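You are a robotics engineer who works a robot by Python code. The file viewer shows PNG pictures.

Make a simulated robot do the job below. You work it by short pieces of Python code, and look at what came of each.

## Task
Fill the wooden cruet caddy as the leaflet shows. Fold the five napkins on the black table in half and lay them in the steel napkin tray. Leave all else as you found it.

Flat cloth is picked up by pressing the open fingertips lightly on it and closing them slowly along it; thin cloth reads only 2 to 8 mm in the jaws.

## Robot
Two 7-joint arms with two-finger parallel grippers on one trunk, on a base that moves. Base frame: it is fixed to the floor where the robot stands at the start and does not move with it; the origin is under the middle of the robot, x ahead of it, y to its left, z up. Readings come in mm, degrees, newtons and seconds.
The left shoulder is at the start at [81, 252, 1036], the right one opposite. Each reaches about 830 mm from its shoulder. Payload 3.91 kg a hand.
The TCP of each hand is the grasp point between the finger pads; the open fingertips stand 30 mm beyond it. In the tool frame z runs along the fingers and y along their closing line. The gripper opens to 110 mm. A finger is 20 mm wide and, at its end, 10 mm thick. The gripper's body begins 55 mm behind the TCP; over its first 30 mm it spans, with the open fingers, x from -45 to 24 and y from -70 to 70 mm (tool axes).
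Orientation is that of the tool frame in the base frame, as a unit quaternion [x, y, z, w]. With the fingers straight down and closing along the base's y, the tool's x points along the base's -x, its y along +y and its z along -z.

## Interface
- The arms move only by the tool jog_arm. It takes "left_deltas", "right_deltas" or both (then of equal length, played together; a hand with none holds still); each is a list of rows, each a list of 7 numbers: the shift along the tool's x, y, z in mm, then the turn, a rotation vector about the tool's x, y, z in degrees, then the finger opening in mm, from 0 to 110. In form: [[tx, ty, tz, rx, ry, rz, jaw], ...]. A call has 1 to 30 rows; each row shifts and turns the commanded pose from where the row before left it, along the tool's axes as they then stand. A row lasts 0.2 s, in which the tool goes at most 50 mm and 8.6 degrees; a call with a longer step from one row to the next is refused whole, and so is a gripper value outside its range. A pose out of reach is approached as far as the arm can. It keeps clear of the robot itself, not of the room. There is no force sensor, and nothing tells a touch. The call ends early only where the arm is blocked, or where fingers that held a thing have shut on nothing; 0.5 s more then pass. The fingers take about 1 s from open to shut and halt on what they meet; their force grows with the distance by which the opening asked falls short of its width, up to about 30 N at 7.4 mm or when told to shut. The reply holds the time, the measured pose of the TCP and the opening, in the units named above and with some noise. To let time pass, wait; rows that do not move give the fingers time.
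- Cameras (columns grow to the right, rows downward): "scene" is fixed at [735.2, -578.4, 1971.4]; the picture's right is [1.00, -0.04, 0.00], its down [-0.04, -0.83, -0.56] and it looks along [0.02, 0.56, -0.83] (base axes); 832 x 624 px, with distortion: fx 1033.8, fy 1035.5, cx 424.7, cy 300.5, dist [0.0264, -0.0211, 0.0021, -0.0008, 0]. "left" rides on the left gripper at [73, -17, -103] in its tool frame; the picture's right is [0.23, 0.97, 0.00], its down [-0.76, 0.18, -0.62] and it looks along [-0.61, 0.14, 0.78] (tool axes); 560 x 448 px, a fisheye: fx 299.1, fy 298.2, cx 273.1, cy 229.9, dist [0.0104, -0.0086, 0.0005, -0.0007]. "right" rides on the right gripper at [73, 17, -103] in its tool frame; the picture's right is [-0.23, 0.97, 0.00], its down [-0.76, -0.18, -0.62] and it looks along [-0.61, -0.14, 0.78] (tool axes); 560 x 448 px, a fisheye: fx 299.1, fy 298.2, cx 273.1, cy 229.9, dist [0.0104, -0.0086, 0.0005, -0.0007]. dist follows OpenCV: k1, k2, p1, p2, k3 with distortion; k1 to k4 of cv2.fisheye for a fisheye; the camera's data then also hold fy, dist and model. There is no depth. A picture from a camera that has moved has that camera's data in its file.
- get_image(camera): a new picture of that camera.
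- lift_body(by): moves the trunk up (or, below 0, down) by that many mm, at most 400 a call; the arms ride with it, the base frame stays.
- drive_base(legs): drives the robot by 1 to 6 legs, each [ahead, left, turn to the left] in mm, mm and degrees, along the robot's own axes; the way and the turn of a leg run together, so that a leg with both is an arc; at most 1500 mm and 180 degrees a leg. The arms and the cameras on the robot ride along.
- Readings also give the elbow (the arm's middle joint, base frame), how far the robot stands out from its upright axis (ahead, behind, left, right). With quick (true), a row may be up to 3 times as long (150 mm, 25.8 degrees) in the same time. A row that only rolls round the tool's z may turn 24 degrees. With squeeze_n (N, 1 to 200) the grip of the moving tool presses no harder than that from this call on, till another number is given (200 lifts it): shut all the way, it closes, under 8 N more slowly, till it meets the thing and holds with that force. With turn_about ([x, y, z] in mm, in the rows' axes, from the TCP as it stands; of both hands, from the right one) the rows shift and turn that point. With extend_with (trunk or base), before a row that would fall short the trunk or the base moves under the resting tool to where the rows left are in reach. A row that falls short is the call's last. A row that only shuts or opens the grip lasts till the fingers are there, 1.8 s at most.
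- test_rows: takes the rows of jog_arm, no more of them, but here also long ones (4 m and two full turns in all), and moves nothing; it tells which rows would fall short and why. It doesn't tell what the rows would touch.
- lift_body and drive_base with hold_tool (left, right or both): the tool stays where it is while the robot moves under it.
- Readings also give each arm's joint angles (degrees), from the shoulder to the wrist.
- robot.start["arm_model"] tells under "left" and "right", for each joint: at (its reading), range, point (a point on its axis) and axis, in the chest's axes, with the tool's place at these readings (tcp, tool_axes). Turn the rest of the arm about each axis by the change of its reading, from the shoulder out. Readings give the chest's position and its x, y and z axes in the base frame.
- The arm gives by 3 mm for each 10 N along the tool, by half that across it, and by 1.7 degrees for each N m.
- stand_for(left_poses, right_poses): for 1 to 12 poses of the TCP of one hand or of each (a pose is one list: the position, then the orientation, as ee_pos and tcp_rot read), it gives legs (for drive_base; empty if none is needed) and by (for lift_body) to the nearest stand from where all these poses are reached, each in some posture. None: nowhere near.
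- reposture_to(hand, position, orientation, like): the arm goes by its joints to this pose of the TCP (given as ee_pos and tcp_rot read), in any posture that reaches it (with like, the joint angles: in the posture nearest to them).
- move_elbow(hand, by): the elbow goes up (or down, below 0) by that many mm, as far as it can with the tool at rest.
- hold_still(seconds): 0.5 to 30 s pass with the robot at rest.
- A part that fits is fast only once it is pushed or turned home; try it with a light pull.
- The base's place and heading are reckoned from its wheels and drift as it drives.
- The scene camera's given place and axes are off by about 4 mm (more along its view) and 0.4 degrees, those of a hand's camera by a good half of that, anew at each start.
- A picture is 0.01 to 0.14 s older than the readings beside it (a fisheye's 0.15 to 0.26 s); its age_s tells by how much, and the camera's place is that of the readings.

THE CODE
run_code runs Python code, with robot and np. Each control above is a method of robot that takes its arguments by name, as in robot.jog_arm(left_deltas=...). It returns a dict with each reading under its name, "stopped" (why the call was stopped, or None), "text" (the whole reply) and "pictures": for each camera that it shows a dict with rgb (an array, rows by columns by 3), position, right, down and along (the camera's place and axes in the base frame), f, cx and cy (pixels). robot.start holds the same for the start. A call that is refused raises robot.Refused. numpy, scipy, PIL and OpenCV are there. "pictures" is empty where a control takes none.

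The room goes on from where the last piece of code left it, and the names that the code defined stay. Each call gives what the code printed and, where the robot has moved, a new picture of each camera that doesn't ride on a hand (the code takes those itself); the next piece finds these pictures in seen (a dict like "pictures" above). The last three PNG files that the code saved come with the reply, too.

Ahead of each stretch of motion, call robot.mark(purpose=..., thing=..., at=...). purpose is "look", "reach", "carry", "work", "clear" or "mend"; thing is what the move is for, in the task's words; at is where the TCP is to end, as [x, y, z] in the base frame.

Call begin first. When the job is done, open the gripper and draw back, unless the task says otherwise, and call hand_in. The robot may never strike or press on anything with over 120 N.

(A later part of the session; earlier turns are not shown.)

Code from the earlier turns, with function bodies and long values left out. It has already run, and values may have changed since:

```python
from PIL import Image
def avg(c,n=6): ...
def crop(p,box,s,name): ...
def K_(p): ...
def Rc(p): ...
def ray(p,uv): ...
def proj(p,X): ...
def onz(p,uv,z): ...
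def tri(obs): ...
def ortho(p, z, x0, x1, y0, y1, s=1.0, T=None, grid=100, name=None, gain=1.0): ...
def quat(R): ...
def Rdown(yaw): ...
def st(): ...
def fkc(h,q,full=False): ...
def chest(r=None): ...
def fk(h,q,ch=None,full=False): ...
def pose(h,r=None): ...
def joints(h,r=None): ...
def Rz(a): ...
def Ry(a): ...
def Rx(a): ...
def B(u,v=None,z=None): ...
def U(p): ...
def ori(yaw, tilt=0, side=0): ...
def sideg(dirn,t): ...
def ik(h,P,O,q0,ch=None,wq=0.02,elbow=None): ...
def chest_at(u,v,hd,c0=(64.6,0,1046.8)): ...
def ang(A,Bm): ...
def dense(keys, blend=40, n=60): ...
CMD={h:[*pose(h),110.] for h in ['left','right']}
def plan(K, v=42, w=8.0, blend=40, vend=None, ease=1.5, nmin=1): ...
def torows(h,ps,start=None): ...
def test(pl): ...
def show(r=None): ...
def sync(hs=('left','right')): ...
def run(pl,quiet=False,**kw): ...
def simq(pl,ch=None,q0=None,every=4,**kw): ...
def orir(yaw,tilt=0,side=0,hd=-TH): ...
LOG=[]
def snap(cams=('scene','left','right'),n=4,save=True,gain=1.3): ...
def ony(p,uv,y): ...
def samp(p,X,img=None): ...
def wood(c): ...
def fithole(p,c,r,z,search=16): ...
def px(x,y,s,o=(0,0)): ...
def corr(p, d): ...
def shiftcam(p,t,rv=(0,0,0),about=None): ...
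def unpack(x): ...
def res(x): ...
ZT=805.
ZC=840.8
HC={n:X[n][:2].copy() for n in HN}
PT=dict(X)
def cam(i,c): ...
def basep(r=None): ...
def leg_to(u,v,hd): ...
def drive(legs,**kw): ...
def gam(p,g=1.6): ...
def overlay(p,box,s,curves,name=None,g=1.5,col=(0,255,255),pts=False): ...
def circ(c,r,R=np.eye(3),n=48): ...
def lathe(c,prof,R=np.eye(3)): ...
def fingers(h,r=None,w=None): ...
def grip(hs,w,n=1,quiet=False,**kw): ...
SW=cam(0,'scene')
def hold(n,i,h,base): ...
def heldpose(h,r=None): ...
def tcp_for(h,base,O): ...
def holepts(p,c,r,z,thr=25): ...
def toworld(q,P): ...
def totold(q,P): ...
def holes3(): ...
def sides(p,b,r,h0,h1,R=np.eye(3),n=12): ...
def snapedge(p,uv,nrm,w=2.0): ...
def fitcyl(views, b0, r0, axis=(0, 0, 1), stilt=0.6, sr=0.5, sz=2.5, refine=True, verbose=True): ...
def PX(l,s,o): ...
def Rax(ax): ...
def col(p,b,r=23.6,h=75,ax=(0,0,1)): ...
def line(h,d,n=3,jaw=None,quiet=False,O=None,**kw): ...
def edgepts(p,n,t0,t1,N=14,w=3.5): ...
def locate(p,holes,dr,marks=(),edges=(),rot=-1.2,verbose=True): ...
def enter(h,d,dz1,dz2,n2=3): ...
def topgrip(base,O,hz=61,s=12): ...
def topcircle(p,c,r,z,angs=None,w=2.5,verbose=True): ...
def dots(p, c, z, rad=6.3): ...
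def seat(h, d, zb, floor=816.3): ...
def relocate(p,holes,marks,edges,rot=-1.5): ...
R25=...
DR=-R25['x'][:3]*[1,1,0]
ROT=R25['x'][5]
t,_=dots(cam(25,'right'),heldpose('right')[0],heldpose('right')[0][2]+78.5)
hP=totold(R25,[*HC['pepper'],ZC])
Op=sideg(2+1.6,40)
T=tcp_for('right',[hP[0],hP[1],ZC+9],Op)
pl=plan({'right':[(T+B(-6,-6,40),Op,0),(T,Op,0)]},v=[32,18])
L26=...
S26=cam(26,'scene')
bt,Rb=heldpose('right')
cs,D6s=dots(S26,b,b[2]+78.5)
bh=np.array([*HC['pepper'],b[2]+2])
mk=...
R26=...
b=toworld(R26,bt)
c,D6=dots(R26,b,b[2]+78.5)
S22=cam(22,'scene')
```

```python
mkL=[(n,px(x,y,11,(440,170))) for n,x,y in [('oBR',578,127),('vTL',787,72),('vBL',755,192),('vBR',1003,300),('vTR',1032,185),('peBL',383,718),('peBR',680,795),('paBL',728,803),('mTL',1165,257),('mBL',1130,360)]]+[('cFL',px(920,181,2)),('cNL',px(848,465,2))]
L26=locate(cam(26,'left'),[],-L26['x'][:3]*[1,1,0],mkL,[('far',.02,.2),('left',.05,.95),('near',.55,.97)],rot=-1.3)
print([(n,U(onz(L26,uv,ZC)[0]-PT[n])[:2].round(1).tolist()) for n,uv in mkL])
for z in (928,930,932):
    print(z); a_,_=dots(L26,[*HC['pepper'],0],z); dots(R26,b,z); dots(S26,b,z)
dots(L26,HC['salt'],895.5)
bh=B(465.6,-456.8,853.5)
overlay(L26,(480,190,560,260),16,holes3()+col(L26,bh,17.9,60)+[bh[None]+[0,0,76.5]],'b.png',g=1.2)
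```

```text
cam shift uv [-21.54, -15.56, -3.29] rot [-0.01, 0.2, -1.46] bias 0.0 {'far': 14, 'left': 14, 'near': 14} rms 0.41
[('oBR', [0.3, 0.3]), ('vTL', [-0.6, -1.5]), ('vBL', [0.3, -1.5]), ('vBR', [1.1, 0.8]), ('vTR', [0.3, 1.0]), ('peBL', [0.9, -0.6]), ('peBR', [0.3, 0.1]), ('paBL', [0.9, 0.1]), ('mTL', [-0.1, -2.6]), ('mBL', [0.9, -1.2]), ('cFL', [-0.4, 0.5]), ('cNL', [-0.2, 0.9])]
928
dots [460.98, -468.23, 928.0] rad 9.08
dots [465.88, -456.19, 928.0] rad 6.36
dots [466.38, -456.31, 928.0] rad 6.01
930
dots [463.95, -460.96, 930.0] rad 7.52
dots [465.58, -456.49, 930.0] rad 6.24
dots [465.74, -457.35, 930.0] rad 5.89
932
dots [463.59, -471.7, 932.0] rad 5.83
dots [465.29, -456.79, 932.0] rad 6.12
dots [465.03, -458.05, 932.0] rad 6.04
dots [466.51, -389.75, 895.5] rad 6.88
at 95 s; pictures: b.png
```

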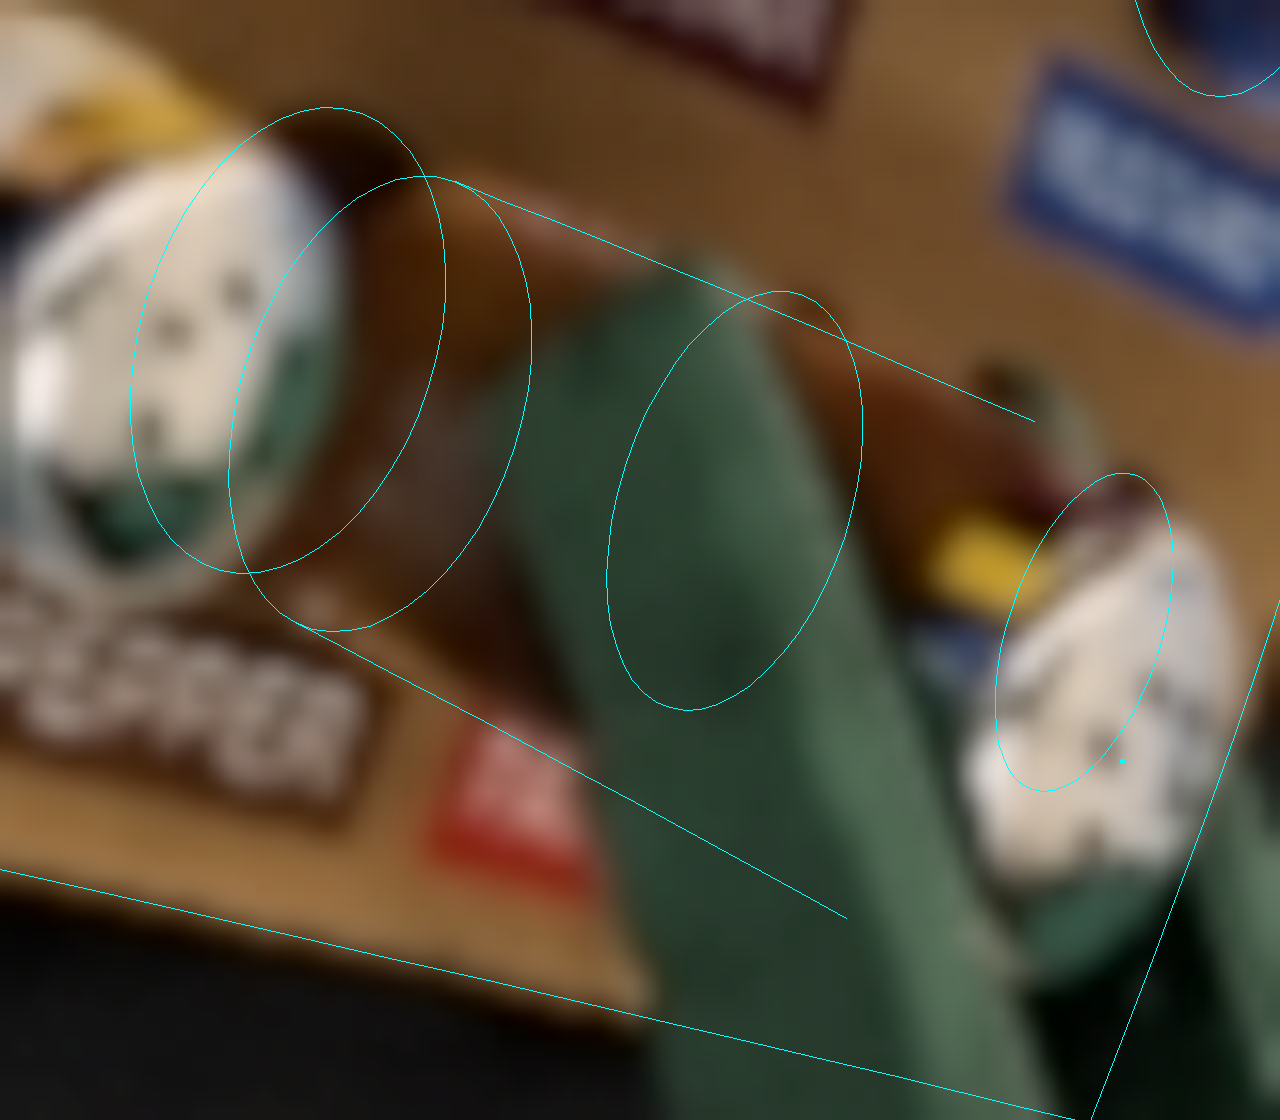

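```python
ok=seat('right',B(1.05,-1.25,0),851.0); o=snap(cams=('left','right'),save=False); i=len(LOG)-1
a=overlay(cam(i,'right'),(120,100,420,320),3.5,[]); c_=overlay(cam(i,'left'),(430,150,560,290),5.5,[])
M=Image.new('RGB',(1770,770)); M.paste(a,(0,0)); M.paste(c_,(1050,0)); M.save('a.png')
```

```text
left uvz [ 466.1 -153.4  984.5] err [ 0.  -0.6  0. ] 0.0 w 28.8 q [152.  47. -99. 121. -87.  84.  72.] elb [ 276.  128. 1149.]
right uvz [ 479.3 -445.8  892.7] err [ 0.8 -0.1 -0.1] 0.14 w 35.3 q [ 123.   35.  -89.  131. -130.   93.   92.] elb [ 366. -762. 1034.]
t 96.2 base uv [ -16.9 -356.1] 1.6 chest [283.4, -215.6, 1047.4] out [540.0, 320.0, 540.0, 480.0] stopped None
left uvz [ 466.1 -153.4  984.6] err [ 0.  -0.6  0.1] 0.0 w 28.8 q [152.  47. -99. 121. -87.  84.  72.] elb [ 276.  128. 1149.]
right uvz [ 478.9 -446.   875.2] err [ 0.4 -0.3 -0.1] 0.21 w 35.3 q [ 121.   35.  -91.  131. -133.   92.   93.] elb [ 366. -762. 1023.]
t 97.4 base uv [ -16.9 -356.1] 1.6 chest [283.3, -215.6, 1047.4] out [540.0, 320.0, 540.0, 480.0] stopped None
floor push 1.1368683772161603e-13
snap 27
at 97 s; pictures: scene, a.png
```

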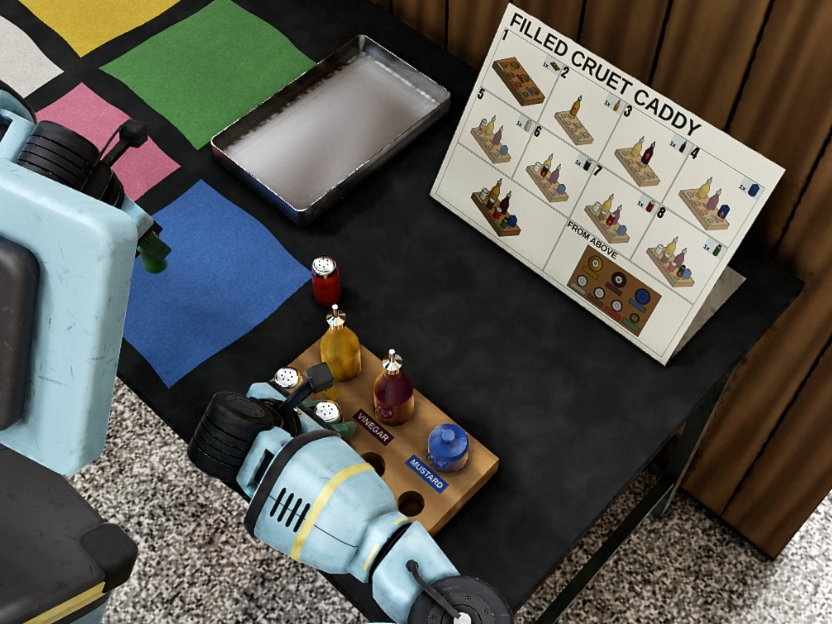

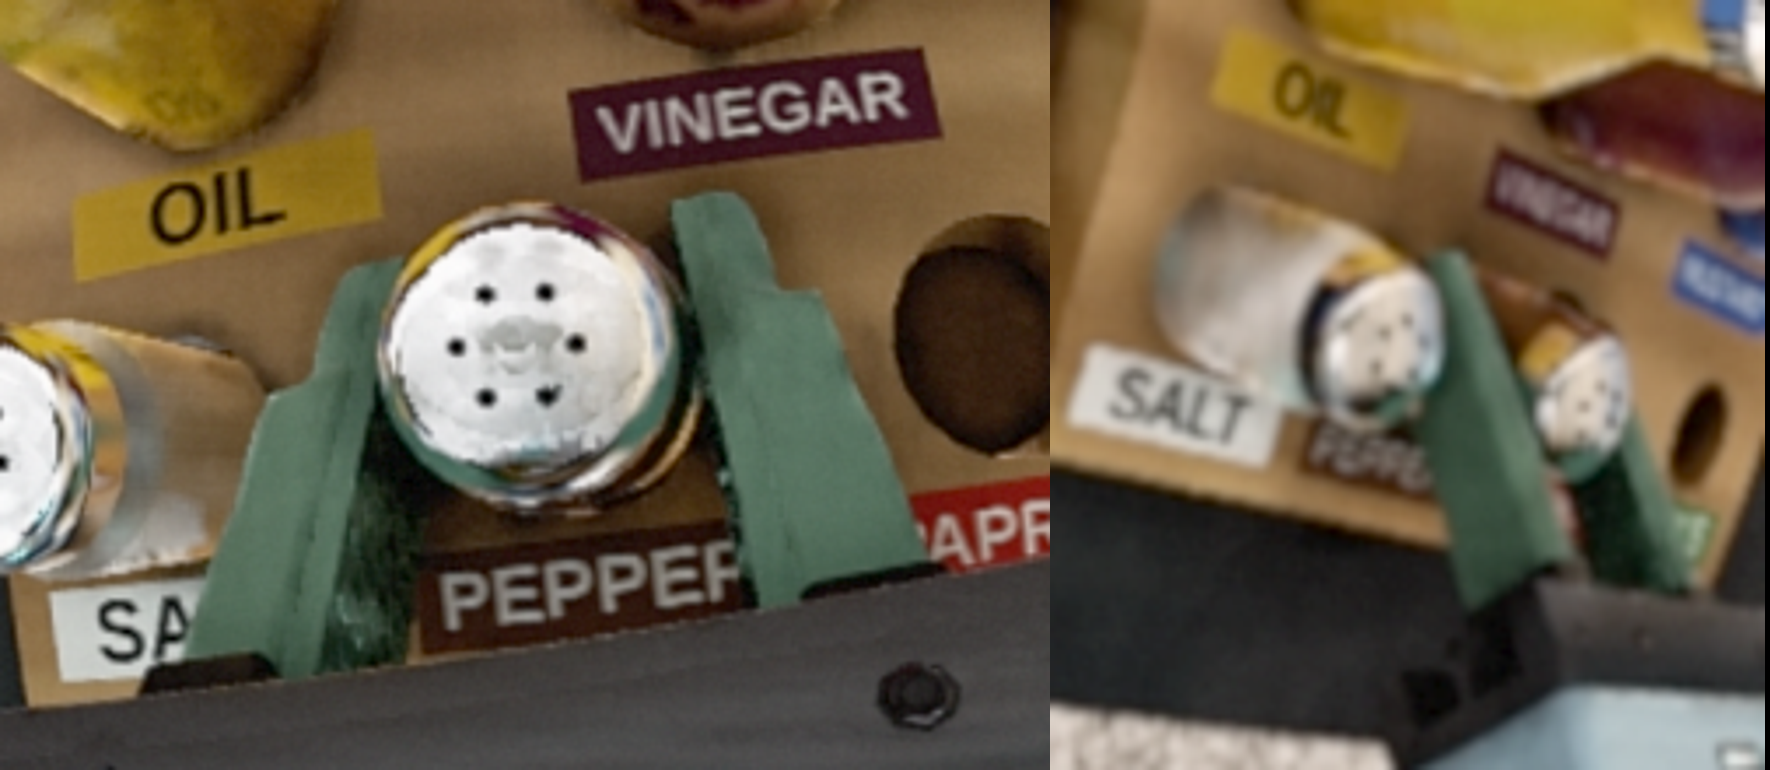

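```python
line('right',[0,0,-2.5],1)
robot.mark(purpose='clear',thing='pepper shaker',at=B(440,-440,940).round().tolist())
grip('right',49,quiet=True)
papW=B(619.0,-295.2,ZT); pap=totold(R26,papW); pap[2]=ZT-2; print(U(pap))
Oa=sideg(-12,22); Ga=topgrip(pap,Oa,hz=62,s=12); pre=Ga-Oa[:,2]*68
pL,OL,_=CMD['left']; pR,OR,_=CMD['right']
K={'right':[(pR-OR[:,2]*68,OR,49,15),(B(445,-380,965),sideg(-3,32),54),(B(505,-270,970),sideg(-10,24),58),(pre+B(-20,3,25),Oa,58),(pre,Oa,58)],
   'left':[(B(470,-110,990),OL,0),(B(470,-40,995),OL,0),(B(470,-10,995),OL,0),(B(470,-10,995),OL,0),(B(470,-10,995),OL,0)]}
pl=plan(K,v=[24,38,40,38,22],blend=30); ok=test(pl); simq(pl,every=3)
full=plan({'right':K['right']+[(Ga,Oa,54)],'left':K['left']+[K['left'][-1]]}); test(full)
```

```text
left uvz [ 465.7 -153.2  985. ] err [-0.4 -0.4  0.5] 0.11 w 28.8 q [152.  47. -99. 121. -87.  84.  72.] elb [ 276.  128. 1149.]
right uvz [ 479.  -446.1  875.2] err [ 0.5 -0.4  2.4] 0.25 w 35.3 q [ 121.   35.  -90.  131. -133.   92.   93.] elb [ 366. -762. 1023.]
t 97.8 base uv [ -16.9 -356.1] 1.6 chest [283.3, -215.8, 1047.5] out [540.0, 320.0, 540.0, 480.0] stopped None
[ 633.4 -278.7  803. ]
13 rows: every row is in reach
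right 0 [ 473. -446.  879.] [ 122.   35.  -90.  132. -132.   93.   94.] 0.0 elb [ 366. -762. 1025.]
right 3 [ 437. -432.  934.] [ 127.   30.  -83.  135. -119.  102.   99.] 0.0 elb [ 377. -739. 1059.]
right 6 [ 472. -331.  967.] [ 131.   10.  -80.  107. -108.  105.  100.] 0.0 elb [ 402. -625. 1082.]
right 9 [ 556. -270.  959.] [ 130.   -3.  -81.   73. -109.   99.   87.] 0.0 elb [ 398. -547. 1079.]
right 12 [ 604. -272.  928.] [ 128.   -6.  -83.   61. -111.   94.   79.] 0.0 elb [ 397. -531. 1064.]
left 0 [ 467. -148.  985.] [152.  48. -99. 121. -87.  85.  71.] 0.0 elb [ 273.  132. 1147.]
left 3 [470. -93. 991.] [152.  56. -99. 120. -86.  86.  62.] 0.0 elb [ 240.  164. 1133.]
left 6 [470. -27. 995.] [153.  66. -99. 119. -87.  87.  51.] 0.0 elb [ 199.  194. 1113.]
left 9 [470. -10. 995.] [153.  68. -99. 118. -87.  88.  48.] 0.0 elb [ 189.  199. 1108.]
left 12 [470. -10. 995.] [153.  68. -99. 118. -87.  88.  48.] 0.0 elb [ 189.  199. 1108.]
12 rows: every row is in reach
at 98 s; pictures: scene
```

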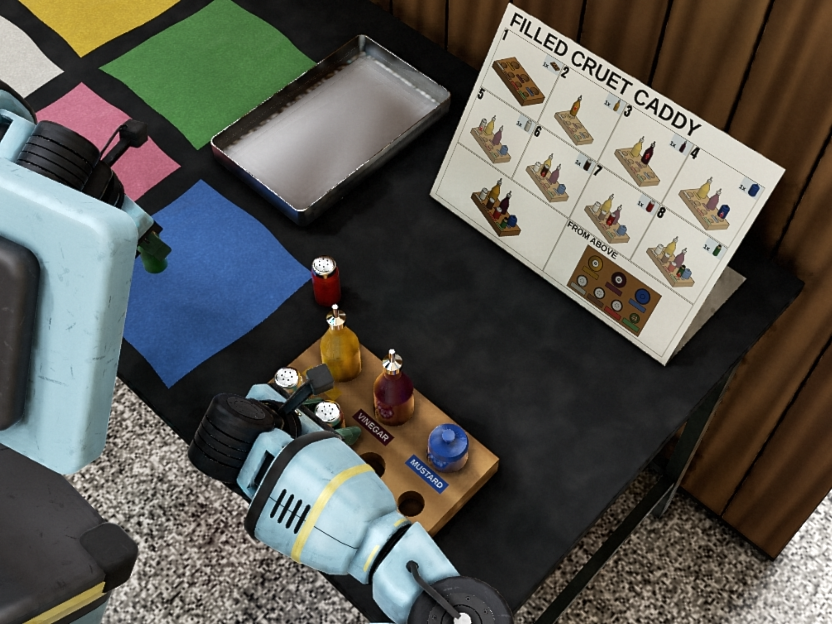

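```python
robot.mark(purpose='reach',thing='paprika shaker',at=Ga.round().tolist())
run(pl); o=snap()
t,_=dots(cam(len(LOG)-1,'right'),pap,pap[2]+78.5)
```

```text
left uvz [470.1 -10.7 994.6] err [ 0.1 -0.7 -0.4] 0.11 w 28.8 q [149.  68. -95. 118. -88.  89.  49.] elb [ 192.  200. 1102.]
right uvz [ 604.5 -272.6  927.5] err [ 0.4 -0.2 -0.5] 0.28 w 59.0 q [ 131.   -6.  -89.   61. -105.   90.   80.] elb [ 396. -532. 1080.]
t 101.4 base uv [ -16.9 -356.1] 1.6 chest [283.3, -215.7, 1048.4] out [670.0, 320.0, 620.0, 310.0] stopped None
snap 28
dots [633.79, -277.88, 881.5] rad 6.0
at 101 s; pictures: scene, left.png, right.png
```

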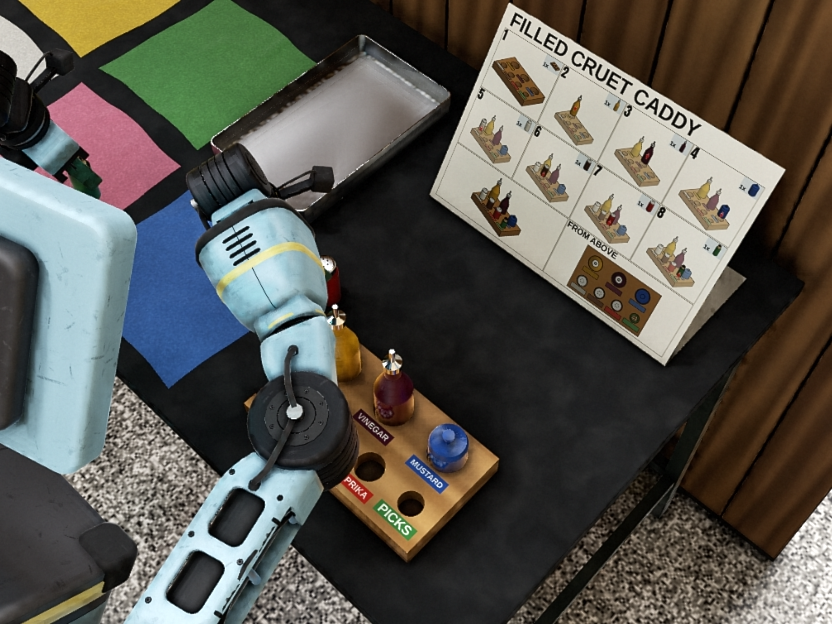

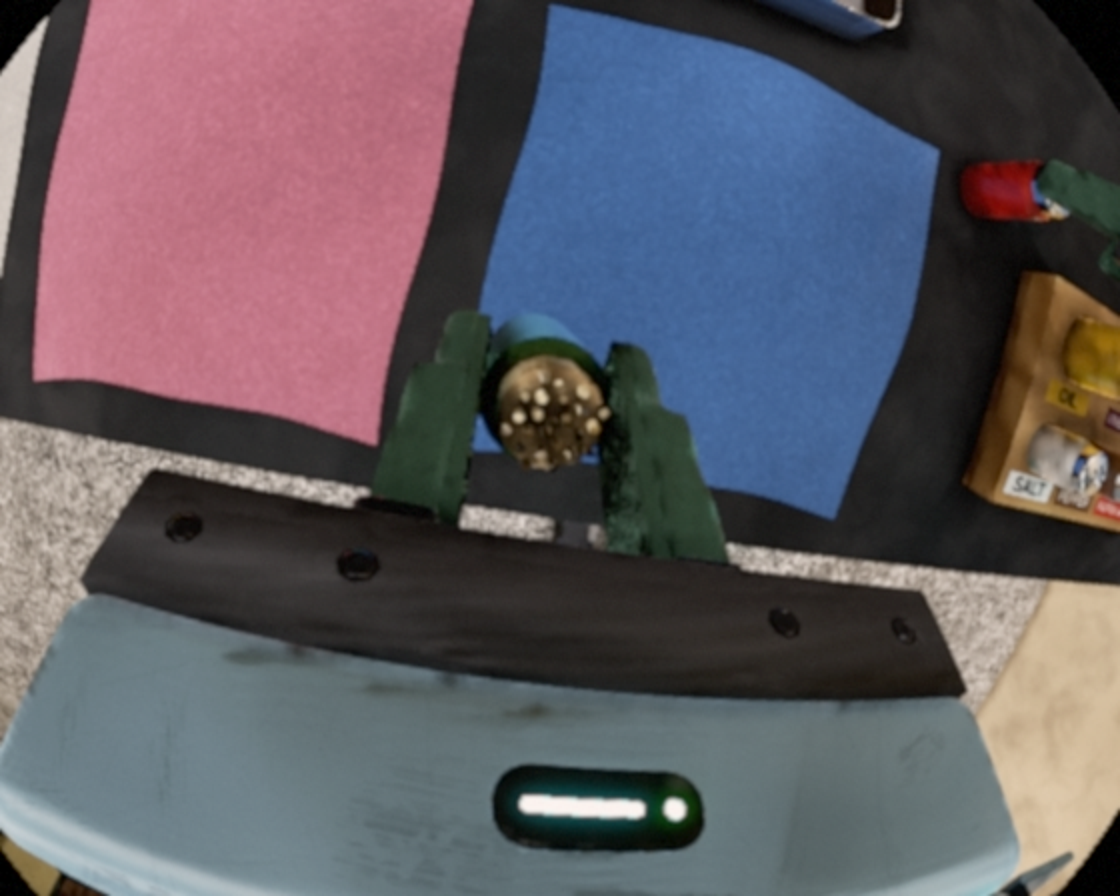

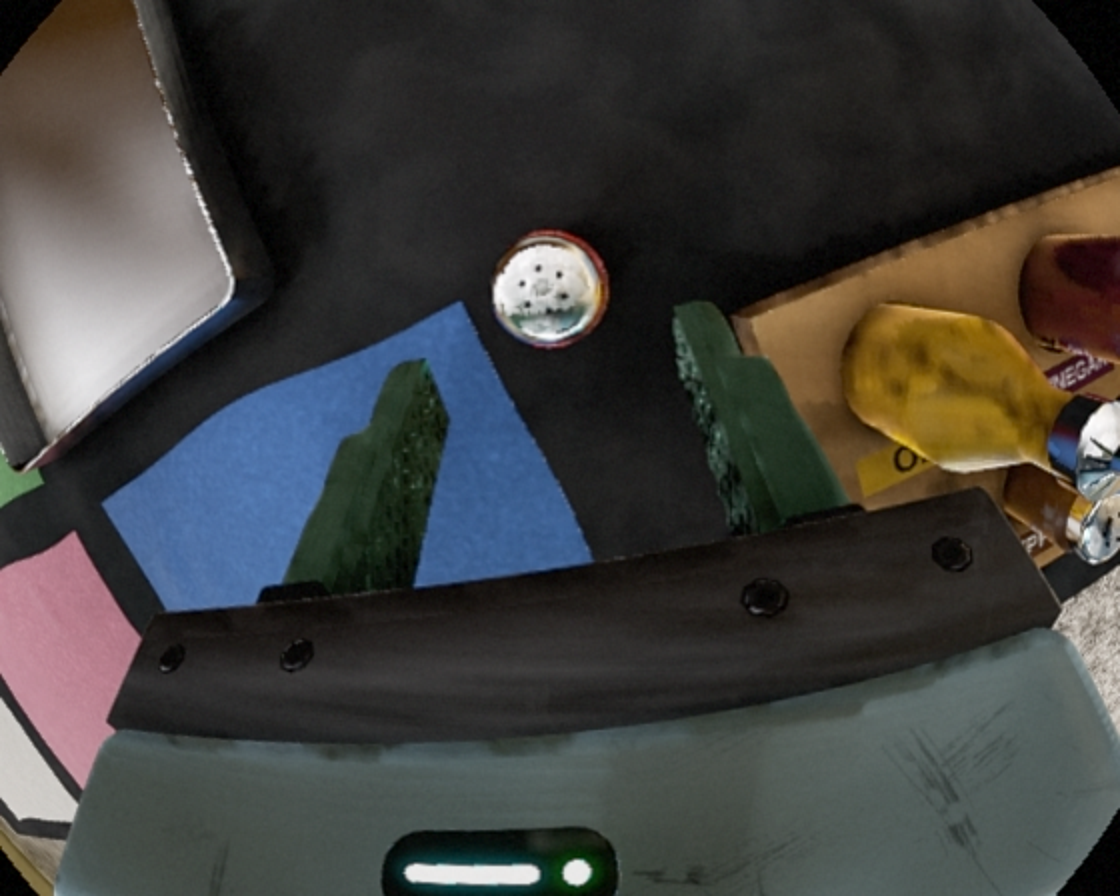

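```python
pap=np.array([t[0],t[1],ZT-2]); Ga=topgrip(pap,Oa,hz=62,s=12)
run(plan({'right':[(Ga,Oa,52)]},v=22),quiet=True); grip('right',0,squeeze_n=25); o=snap(cams=('right','scene'),save=False); i=len(LOG)-1
t,_=dots(cam(i,'right'),pap,pap[2]+78.5); hold('pap',i,'right',t-[0,0,78.5])
hA=totold(R26,[*HC['paprika'],ZC]); print(U(hA))
Op=sideg(1.5,22); T=tcp_for('right',[hA[0],hA[1],ZC-4+10],Op)
K={'right':[(Ga+B(-10,4,62),Oa,0,20),(B(520,-268,975),sideg(-10,22),0),(B(440,-350,985),sideg(-4,22),0),(B(450,-500,985),Op,0,25),(T+B(-3,0,32),Op,0,15),(T,Op,0)]}
pl=plan(K,v=[24,38,40,40,30,16],blend=30); ok=test(pl); simq(pl,every=3)
```

```text
left uvz [470.1 -10.8 994.6] err [ 0.1 -0.8 -0.4] 0.11 w 28.8 q [149.  68. -95. 118. -88.  89.  49.] elb [ 192.  199. 1102.]
right uvz [ 629.4 -277.4  865.4] err [ 0.1 -0.4  0.4] 0.15 w 34.9 q [ 125.   -7.  -92.   55. -109.   84.   77.] elb [ 396. -524. 1045.]
t 104.0 base uv [ -16.9 -356.1] 1.6 chest [283.3, -215.8, 1048.5] out [690.0, 320.0, 620.0, 310.0] stopped None
snap 29
dots [633.16, -277.81, 881.5] rad 6.04
[ 486.3 -513.2  835.1]
17 rows: every row is in reach
right 0 [ 628. -276.  873.] [ 126.   -7.  -92.   55. -108.   84.   77.] 0.0 elb [ 396. -524. 1050.]
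right 3 [ 595. -272.  939.] [ 132.   -5.  -88.   63. -105.   91.   81.] 0.0 elb [ 395. -536. 1086.]
right 6 [ 495. -294.  978.] [ 136.    4.  -84.   91. -100.   99.   95.] 0.0 elb [ 397. -588. 1112.]
right 9 [ 443. -395.  985.] [136.  22. -80. 117. -95. 101.  96.] 0.0 elb [ 385. -696. 1109.]
right 12 [ 459. -503.  972.] [132.  43. -78. 125. -96.  98.  81.] 0.0 elb [ 337. -803. 1083.]
right 15 [ 482. -514.  914.] [ 126.   45.  -83.  124. -105.   92.   78.] 0.0 elb [ 333. -812. 1053.]
right 16 [ 482. -514.  909.] [ 126.   45.  -83.  124. -106.   92.   78.] 0.0 elb [ 333. -812. 1050.]
at 104 s; pictures: scene
```

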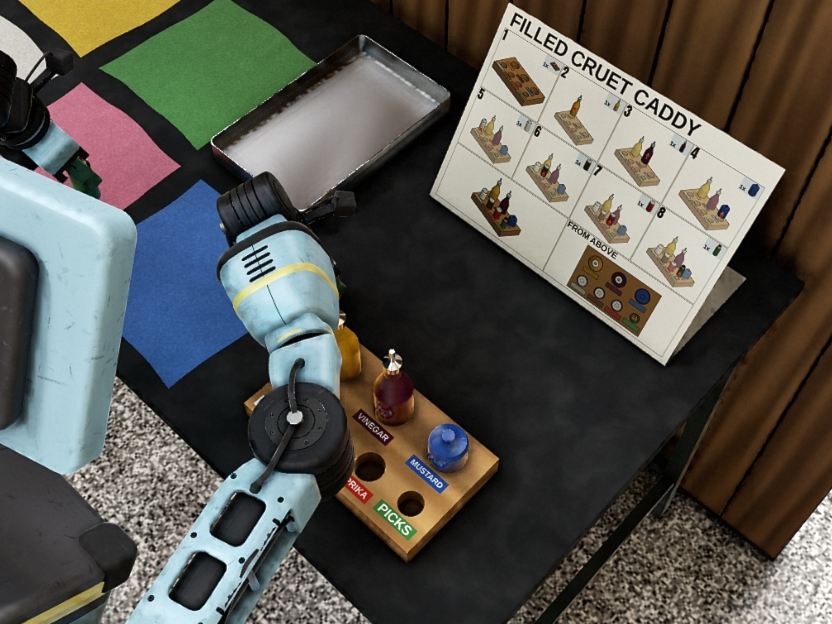

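```python
pL,OL,_=CMD['left']
K['left']=[(pL,OL,0),(pL,OL,0),(pL+B(0,-25,0),OL,0),(B(450,-170,990),sideg(-8,20),0),(B(442,-225,990),sideg(-12,20),0),(B(440,-240,990),sideg(-13,20),0)]
pl=plan(K,v=[24,38,40,40,30,16],blend=30)
if test(pl):
    robot.mark(purpose='carry',thing='paprika shaker',at=(T-[0,0,33]).round().tolist())
    run(pl); o=snap(n=8)
```

```text
18 rows: every row is in reach
left uvz [ 439.7 -240.4  989.4] err [-0.3 -0.4 -0.6] 0.34 w 28.8 q [148.  36. -92. 122. -86.  84.  72.] elb [ 317.   77. 1156.]
right uvz [ 483.3 -514.1  908.6] err [ 0.9 -0.5 -0.6] 0.17 w 34.9 q [ 129.   45.  -87.  124. -105.   89.   78.] elb [ 331. -813. 1062.]
t 108.2 base uv [ -16.9 -356.1] 1.6 chest [283.3, -215.7, 1048.5] out [550.0, 320.0, 480.0, 530.0] stopped None
snap 30
at 108 s; pictures: scene, left.png, right.png
```

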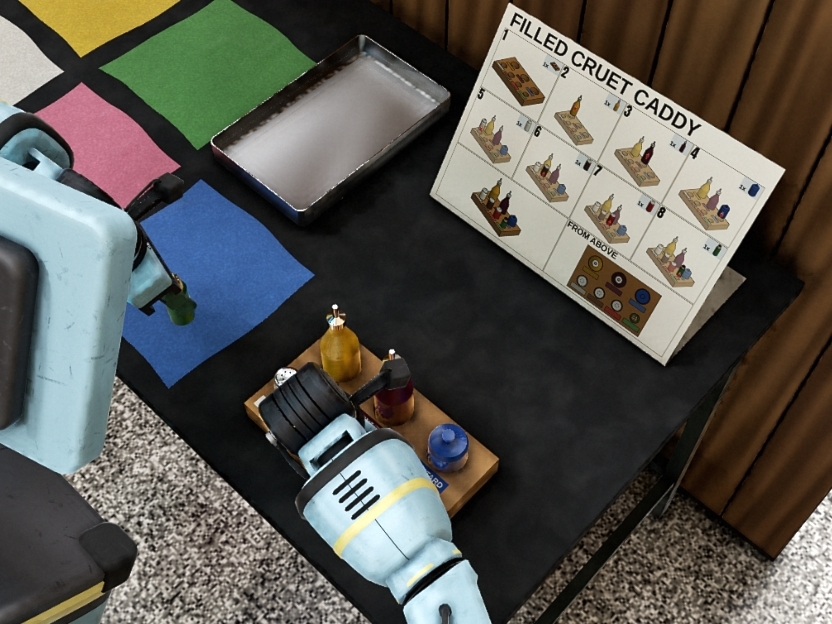

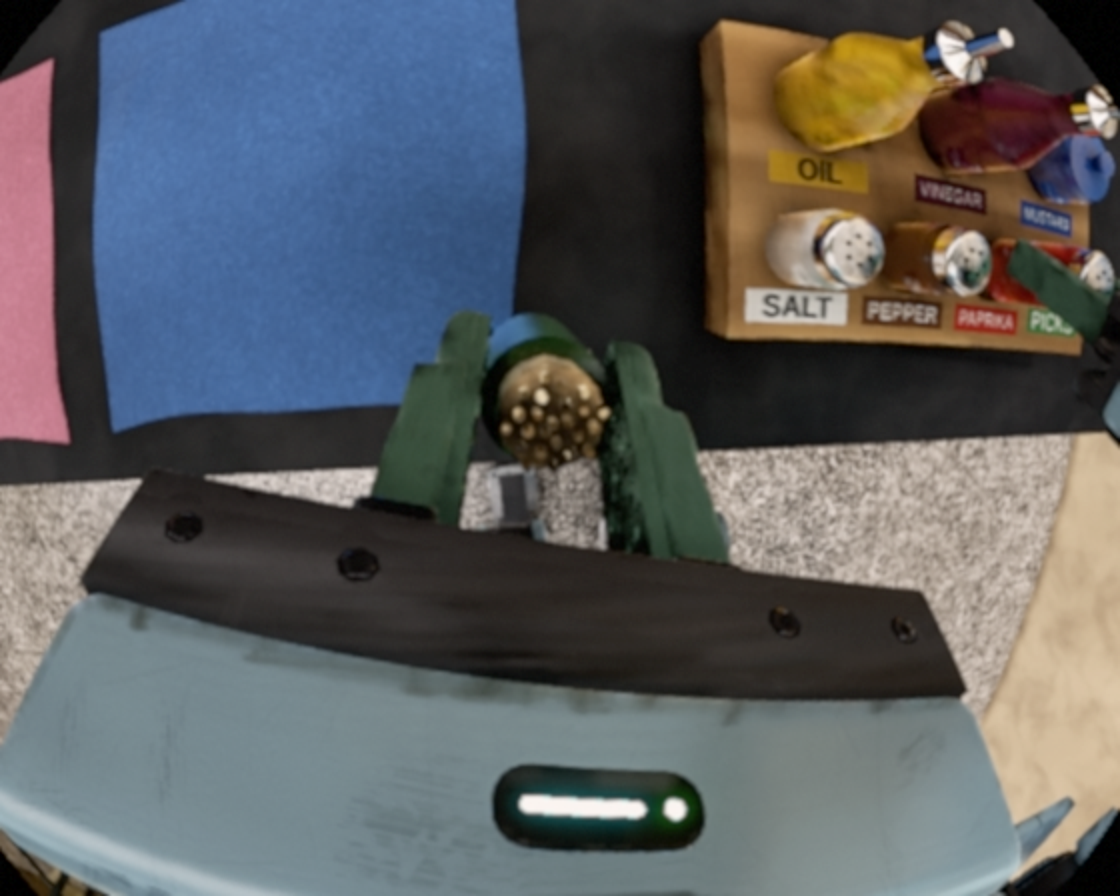

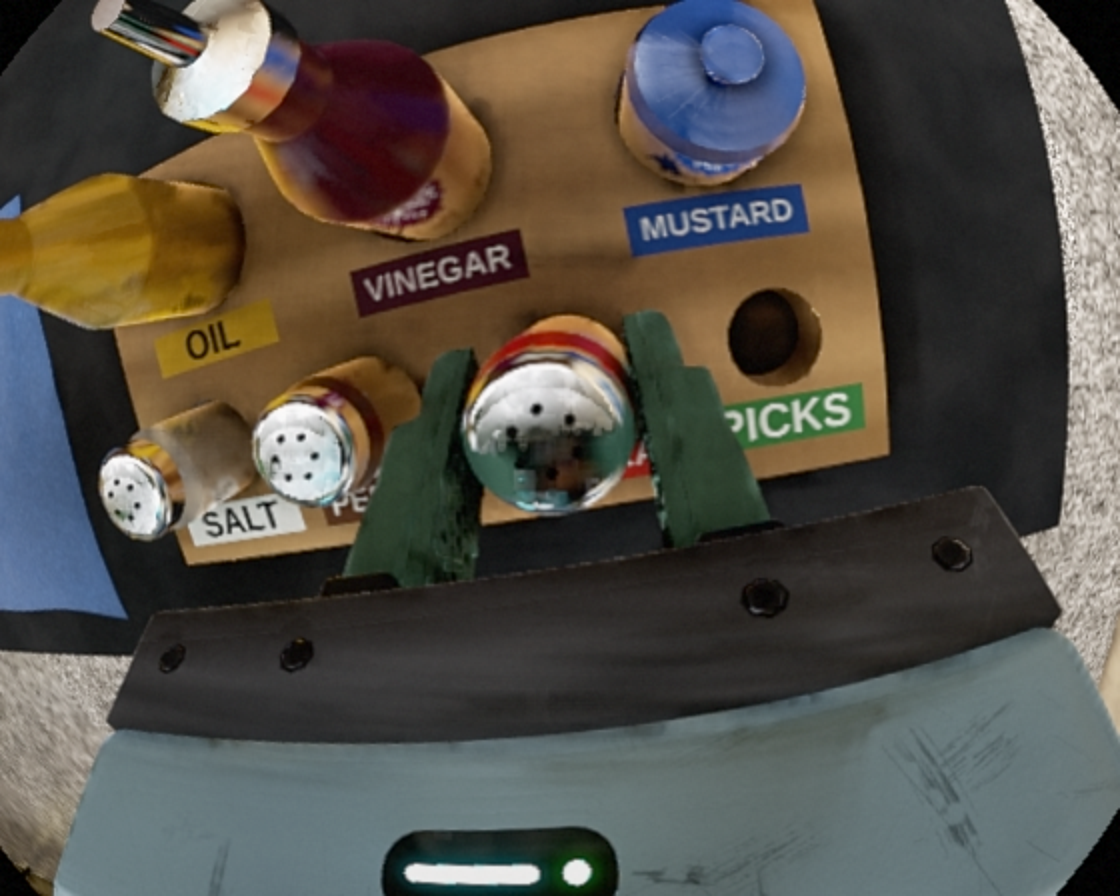

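```python
mk=[(n,px(x,y,2)) for n,x,y in [('vTL',350,271),('vBL',360,318),('vTR',520,229),('vBR',529,277),('mTL',623,207),('mBL',632,257),('mTR',801,183),('mBR',809,232),('kTR',861,383),('kBR',865,429),('cNR',890,456),('cNL',188,566),('oBR',278,341),('oBL',163,379)]]
R30=locate(cam(30,'right'),['picks'],DR,mk,[('far',.55,.78),('right',.1,.95),('near',.03,.22),('near',.45,.55),('near',.72,.97),('left',.4,.55)],rot=ROT)
print([(n,U(onz(R30,uv,ZC)[0]-PT[n])[:2].round(1).tolist()) for n,uv in mk])
mkL=[(n,px(x,y,2)) for n,x,y in [('cFL',721,19),('cNL',727,338),('cNR',1080,355),('sTL',745,288),('sBL',745,320),('peBL',863,323),('peTR',942,303),('peBR',940,329),('paBL',955,330),('paBR',1014,335),('paTR',1018,311),('vBL',915,201),('vBR',986,214)]]
L30=locate(cam(30,'left'),[],B(21.5,15.5,0),mkL,[('far',.02,.2),('left',.05,.95),('near',.05,.97)],rot=-1.4)
bt,Rb=heldpose('right'); b=toworld(R30,bt); print('via R',U(b),'via L',U(toworld(L30,bt)),'hole',U([*HC['paprika'],ZC]))
c,D6=dots(R30,b,b[2]+78.5); dots(R30,HC['pepper'],895.5); print(U([*HC['pepper'],0]))
bh=np.array([*HC['paprika'],b[2]+2])
overlay(L30,(440,90,560,180),12,holes3()+col(L30,bh,17.9,60)+[bh[None]+[0,0,76.5]],'b.png')
overlay(R30,(200,135,350,275),8,holes3()+[d[None] for d in D6]+[bh[None]+[0,0,76.5]]+col(R30,bh,17.9,60),'a.png')
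```

```text
cam shift uv [-19.11, -14.81, 1.33] rot [-0.07, -0.2, -1.43] bias 0.01 {'picks': 56, 'far': 14, 'right': 14, 'near': 14, 'left': 14} rms 0.58
[('vTL', [0.3, -0.6]), ('vBL', [-0.7, -0.3]), ('vTR', [-0.3, -0.6]), ('vBR', [-0.1, 0.2]), ('mTL', [0.1, -0.5]), ('mBL', [-0.4, -0.2]), ('mTR', [0.6, -0.3]), ('mBR', [-0.0, 0.2]), ('kTR', [0.5, 0.2]), ('kBR', [-0.6, 0.3]), ('cNR', [-0.5, -0.1]), ('cNL', [-0.4, 0.4]), ('oBR', [0.6, 1.1]), ('oBL', [0.3, 0.2])]
cam shift uv [-21.13, -14.26, -2.16] rot [0.03, 0.07, -1.38] bias 0.0 {'far': 14, 'left': 14, 'near': 14} rms 0.41
via R [ 467.  -526.7  847.5] via L [ 465.1 -526.1  844. ] hole [ 466.2 -526.   840.8]
dots [466.8, -526.74, 926.03] rad 6.26
dots [467.57, -458.43, 895.5] rad 6.05
[ 467.1 -458.1    0. ]
at 108 s; pictures: b.png, a.png
```

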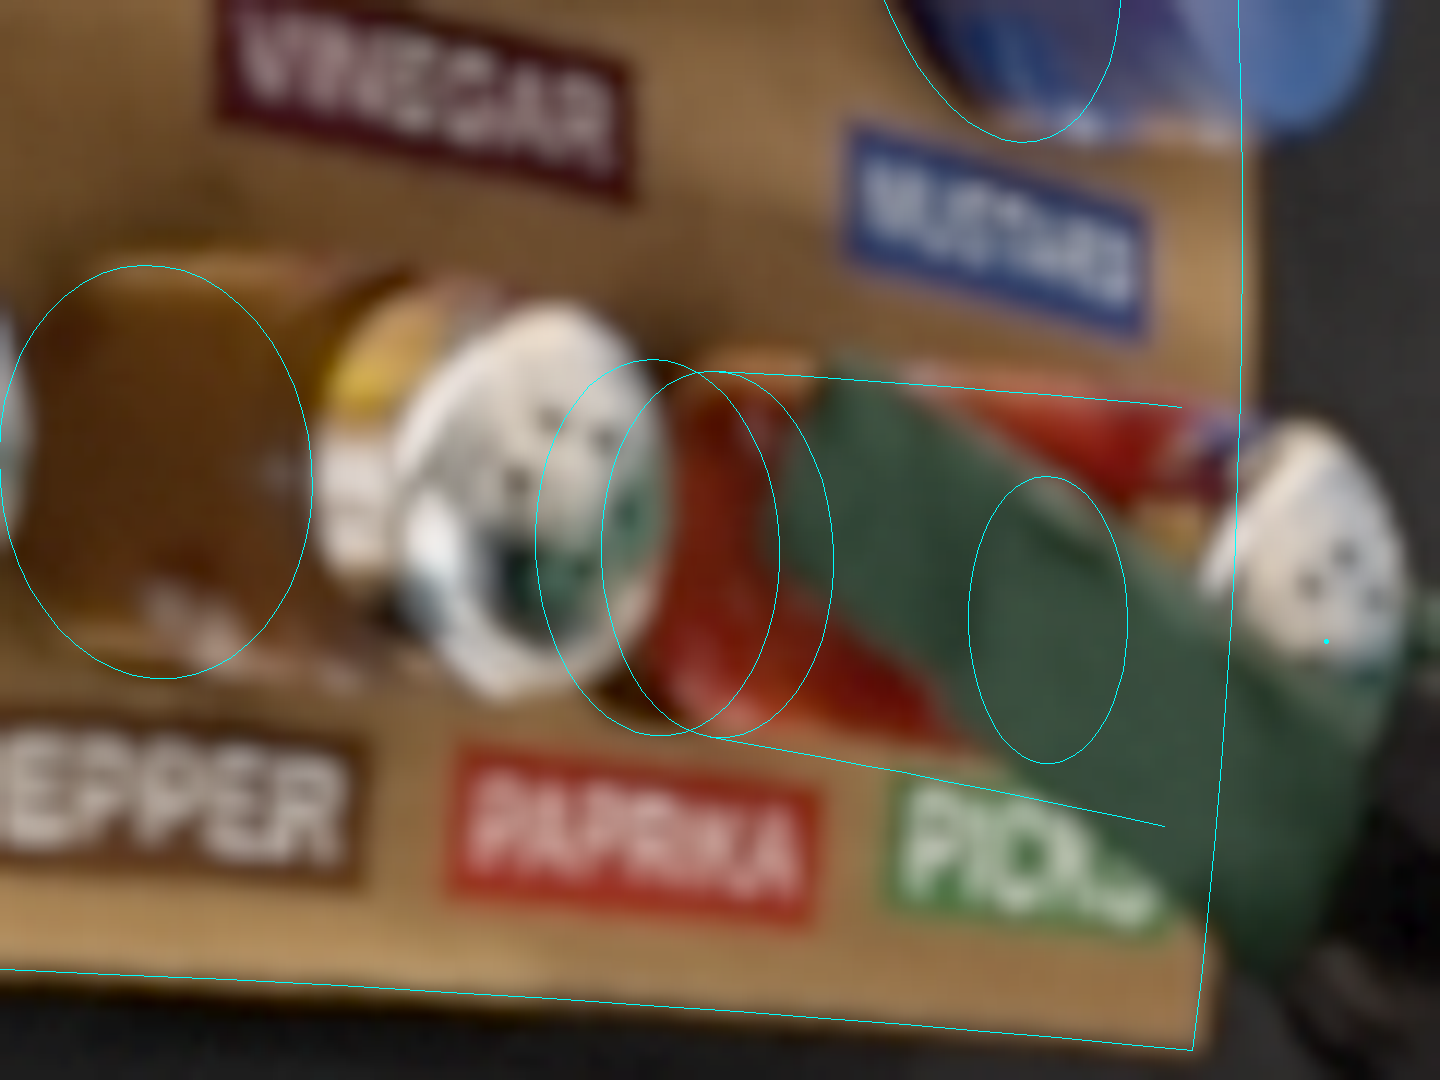

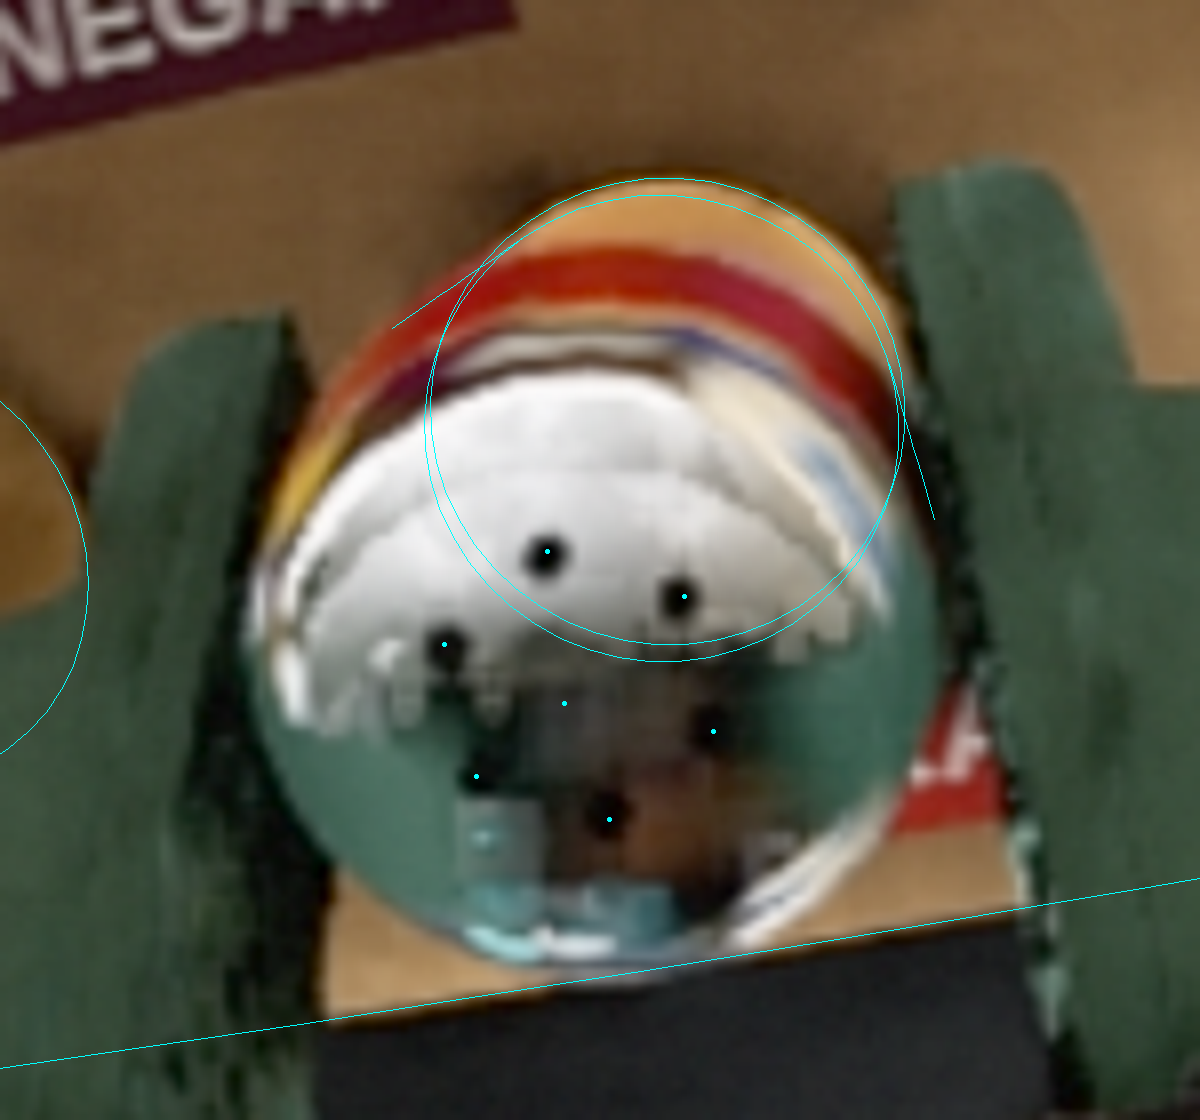

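```python
ok=seat('right',B(-.6,.5,0),848.0); o=snap(cams=('left','right'),save=False); i=len(LOG)-1
a=overlay(cam(i,'right'),(120,100,420,320),3.5,[]); c_=overlay(cam(i,'left'),(430,70,560,210),5.5,[])
M=Image.new('RGB',(1770,770)); M.paste(a,(0,0)); M.paste(c_,(1050,0)); M.save('a.png')
```

```text
left uvz [ 439.6 -240.2  989.7] err [-0.4 -0.2 -0.3] 0.42 w 28.8 q [148.  36. -92. 122. -86.  84.  72.] elb [ 317.   77. 1157.]
right uvz [ 483.1 -513.7  895.5] err [ 1.3 -0.6  0.5] 0.27 w 34.9 q [ 128.   45.  -89.  124. -106.   87.   79.] elb [ 331. -813. 1060.]
t 109.7 base uv [ -16.9 -356.1] 1.6 chest [283.0, -216.1, 1049.7] out [540.0, 320.0, 480.0, 530.0] stopped None
left uvz [ 439.7 -240.4  989.5] err [-0.3 -0.4 -0.5] 0.34 w 28.8 q [148.  36. -92. 122. -86.  84.  72.] elb [ 317.   77. 1157.]
right uvz [ 483.3 -513.5  877.2] err [ 1.5 -0.4 -0.3] 0.27 w 34.9 q [ 126.   45.  -90.  124. -109.   86.   80.] elb [ 332. -814. 1050.]
t 110.7 base uv [ -16.9 -356.1] 1.6 chest [283.3, -216.0, 1049.5] out [550.0, 320.0, 480.0, 530.0] stopped None
floor push 0.3000000000000682
snap 31
at 111 s; pictures: scene, a.png
```

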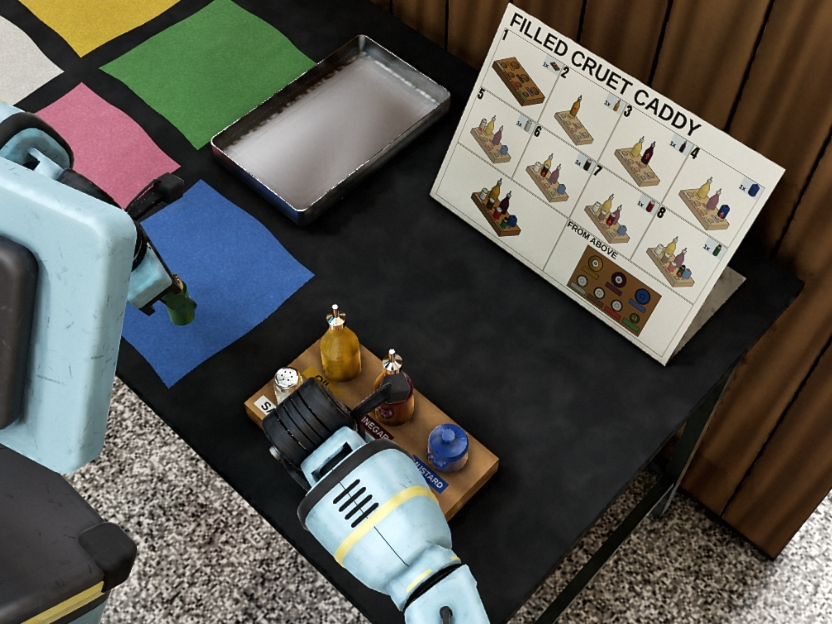

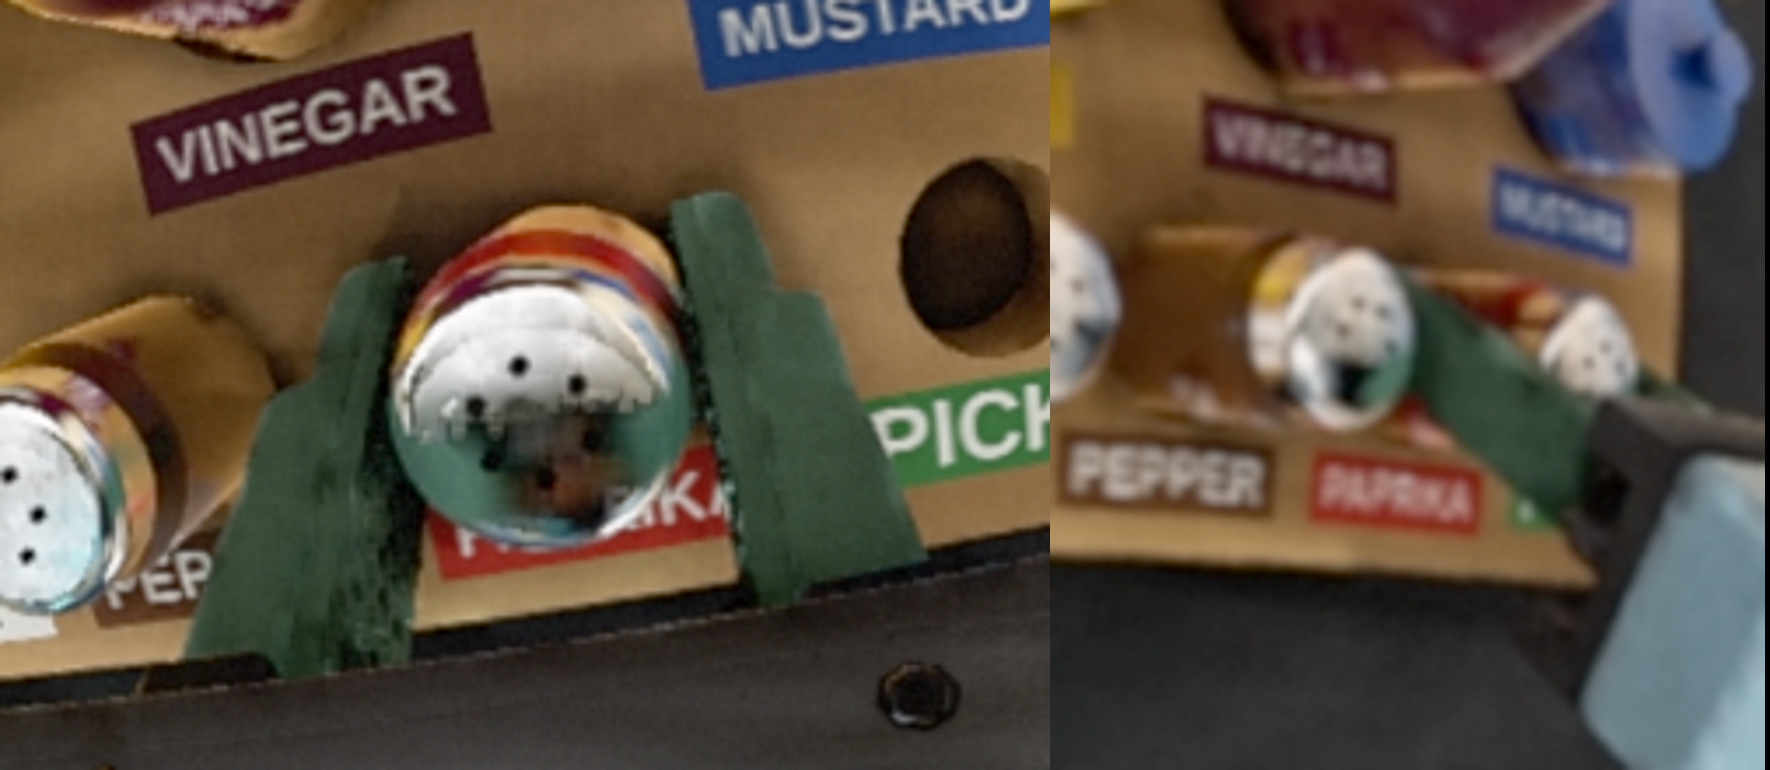

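```python
robot.mark(purpose='clear',thing='paprika shaker',at=B(455,-570,1000).round().tolist())
grip('right',49,quiet=True)
pR,OR,_=CMD['right']
pl=plan({'right':[(pR-OR[:,2]*70,OR,49,20),(B(460,-575,1000),sideg(12,22),52)]},v=[24,38])
if test(pl) and run(pl,quiet=True):
    robot.mark(purpose='carry',thing='picks holder',at=B(482,-581,878).round().tolist())
    drive([[-5,-200,0]]); o=snap()
```

```text
7 rows: every row is in reach
left uvz [ 439.5 -440.5  990. ] err [0. 0. 0.] 0.0 w 28.8 q [149.  36. -92. 122. -85.  84.  72.] elb [ 317. -125. 1156.]
right uvz [ 460.1 -775.9  999.9] err [0. 0. 0.] 0.0 w 51.8 q [138.  57. -79. 125. -89.  93.  58.] elb [  274. -1065.  1092.]
t 115.6 base uv [ -16.  -553.8] 1.6 chest [424.2, -357.9, 1047.1] out [520.0, 320.0, 480.0, 580.0] stopped None
snap 32
at 116 s; pictures: scene, left.png, right.png
```

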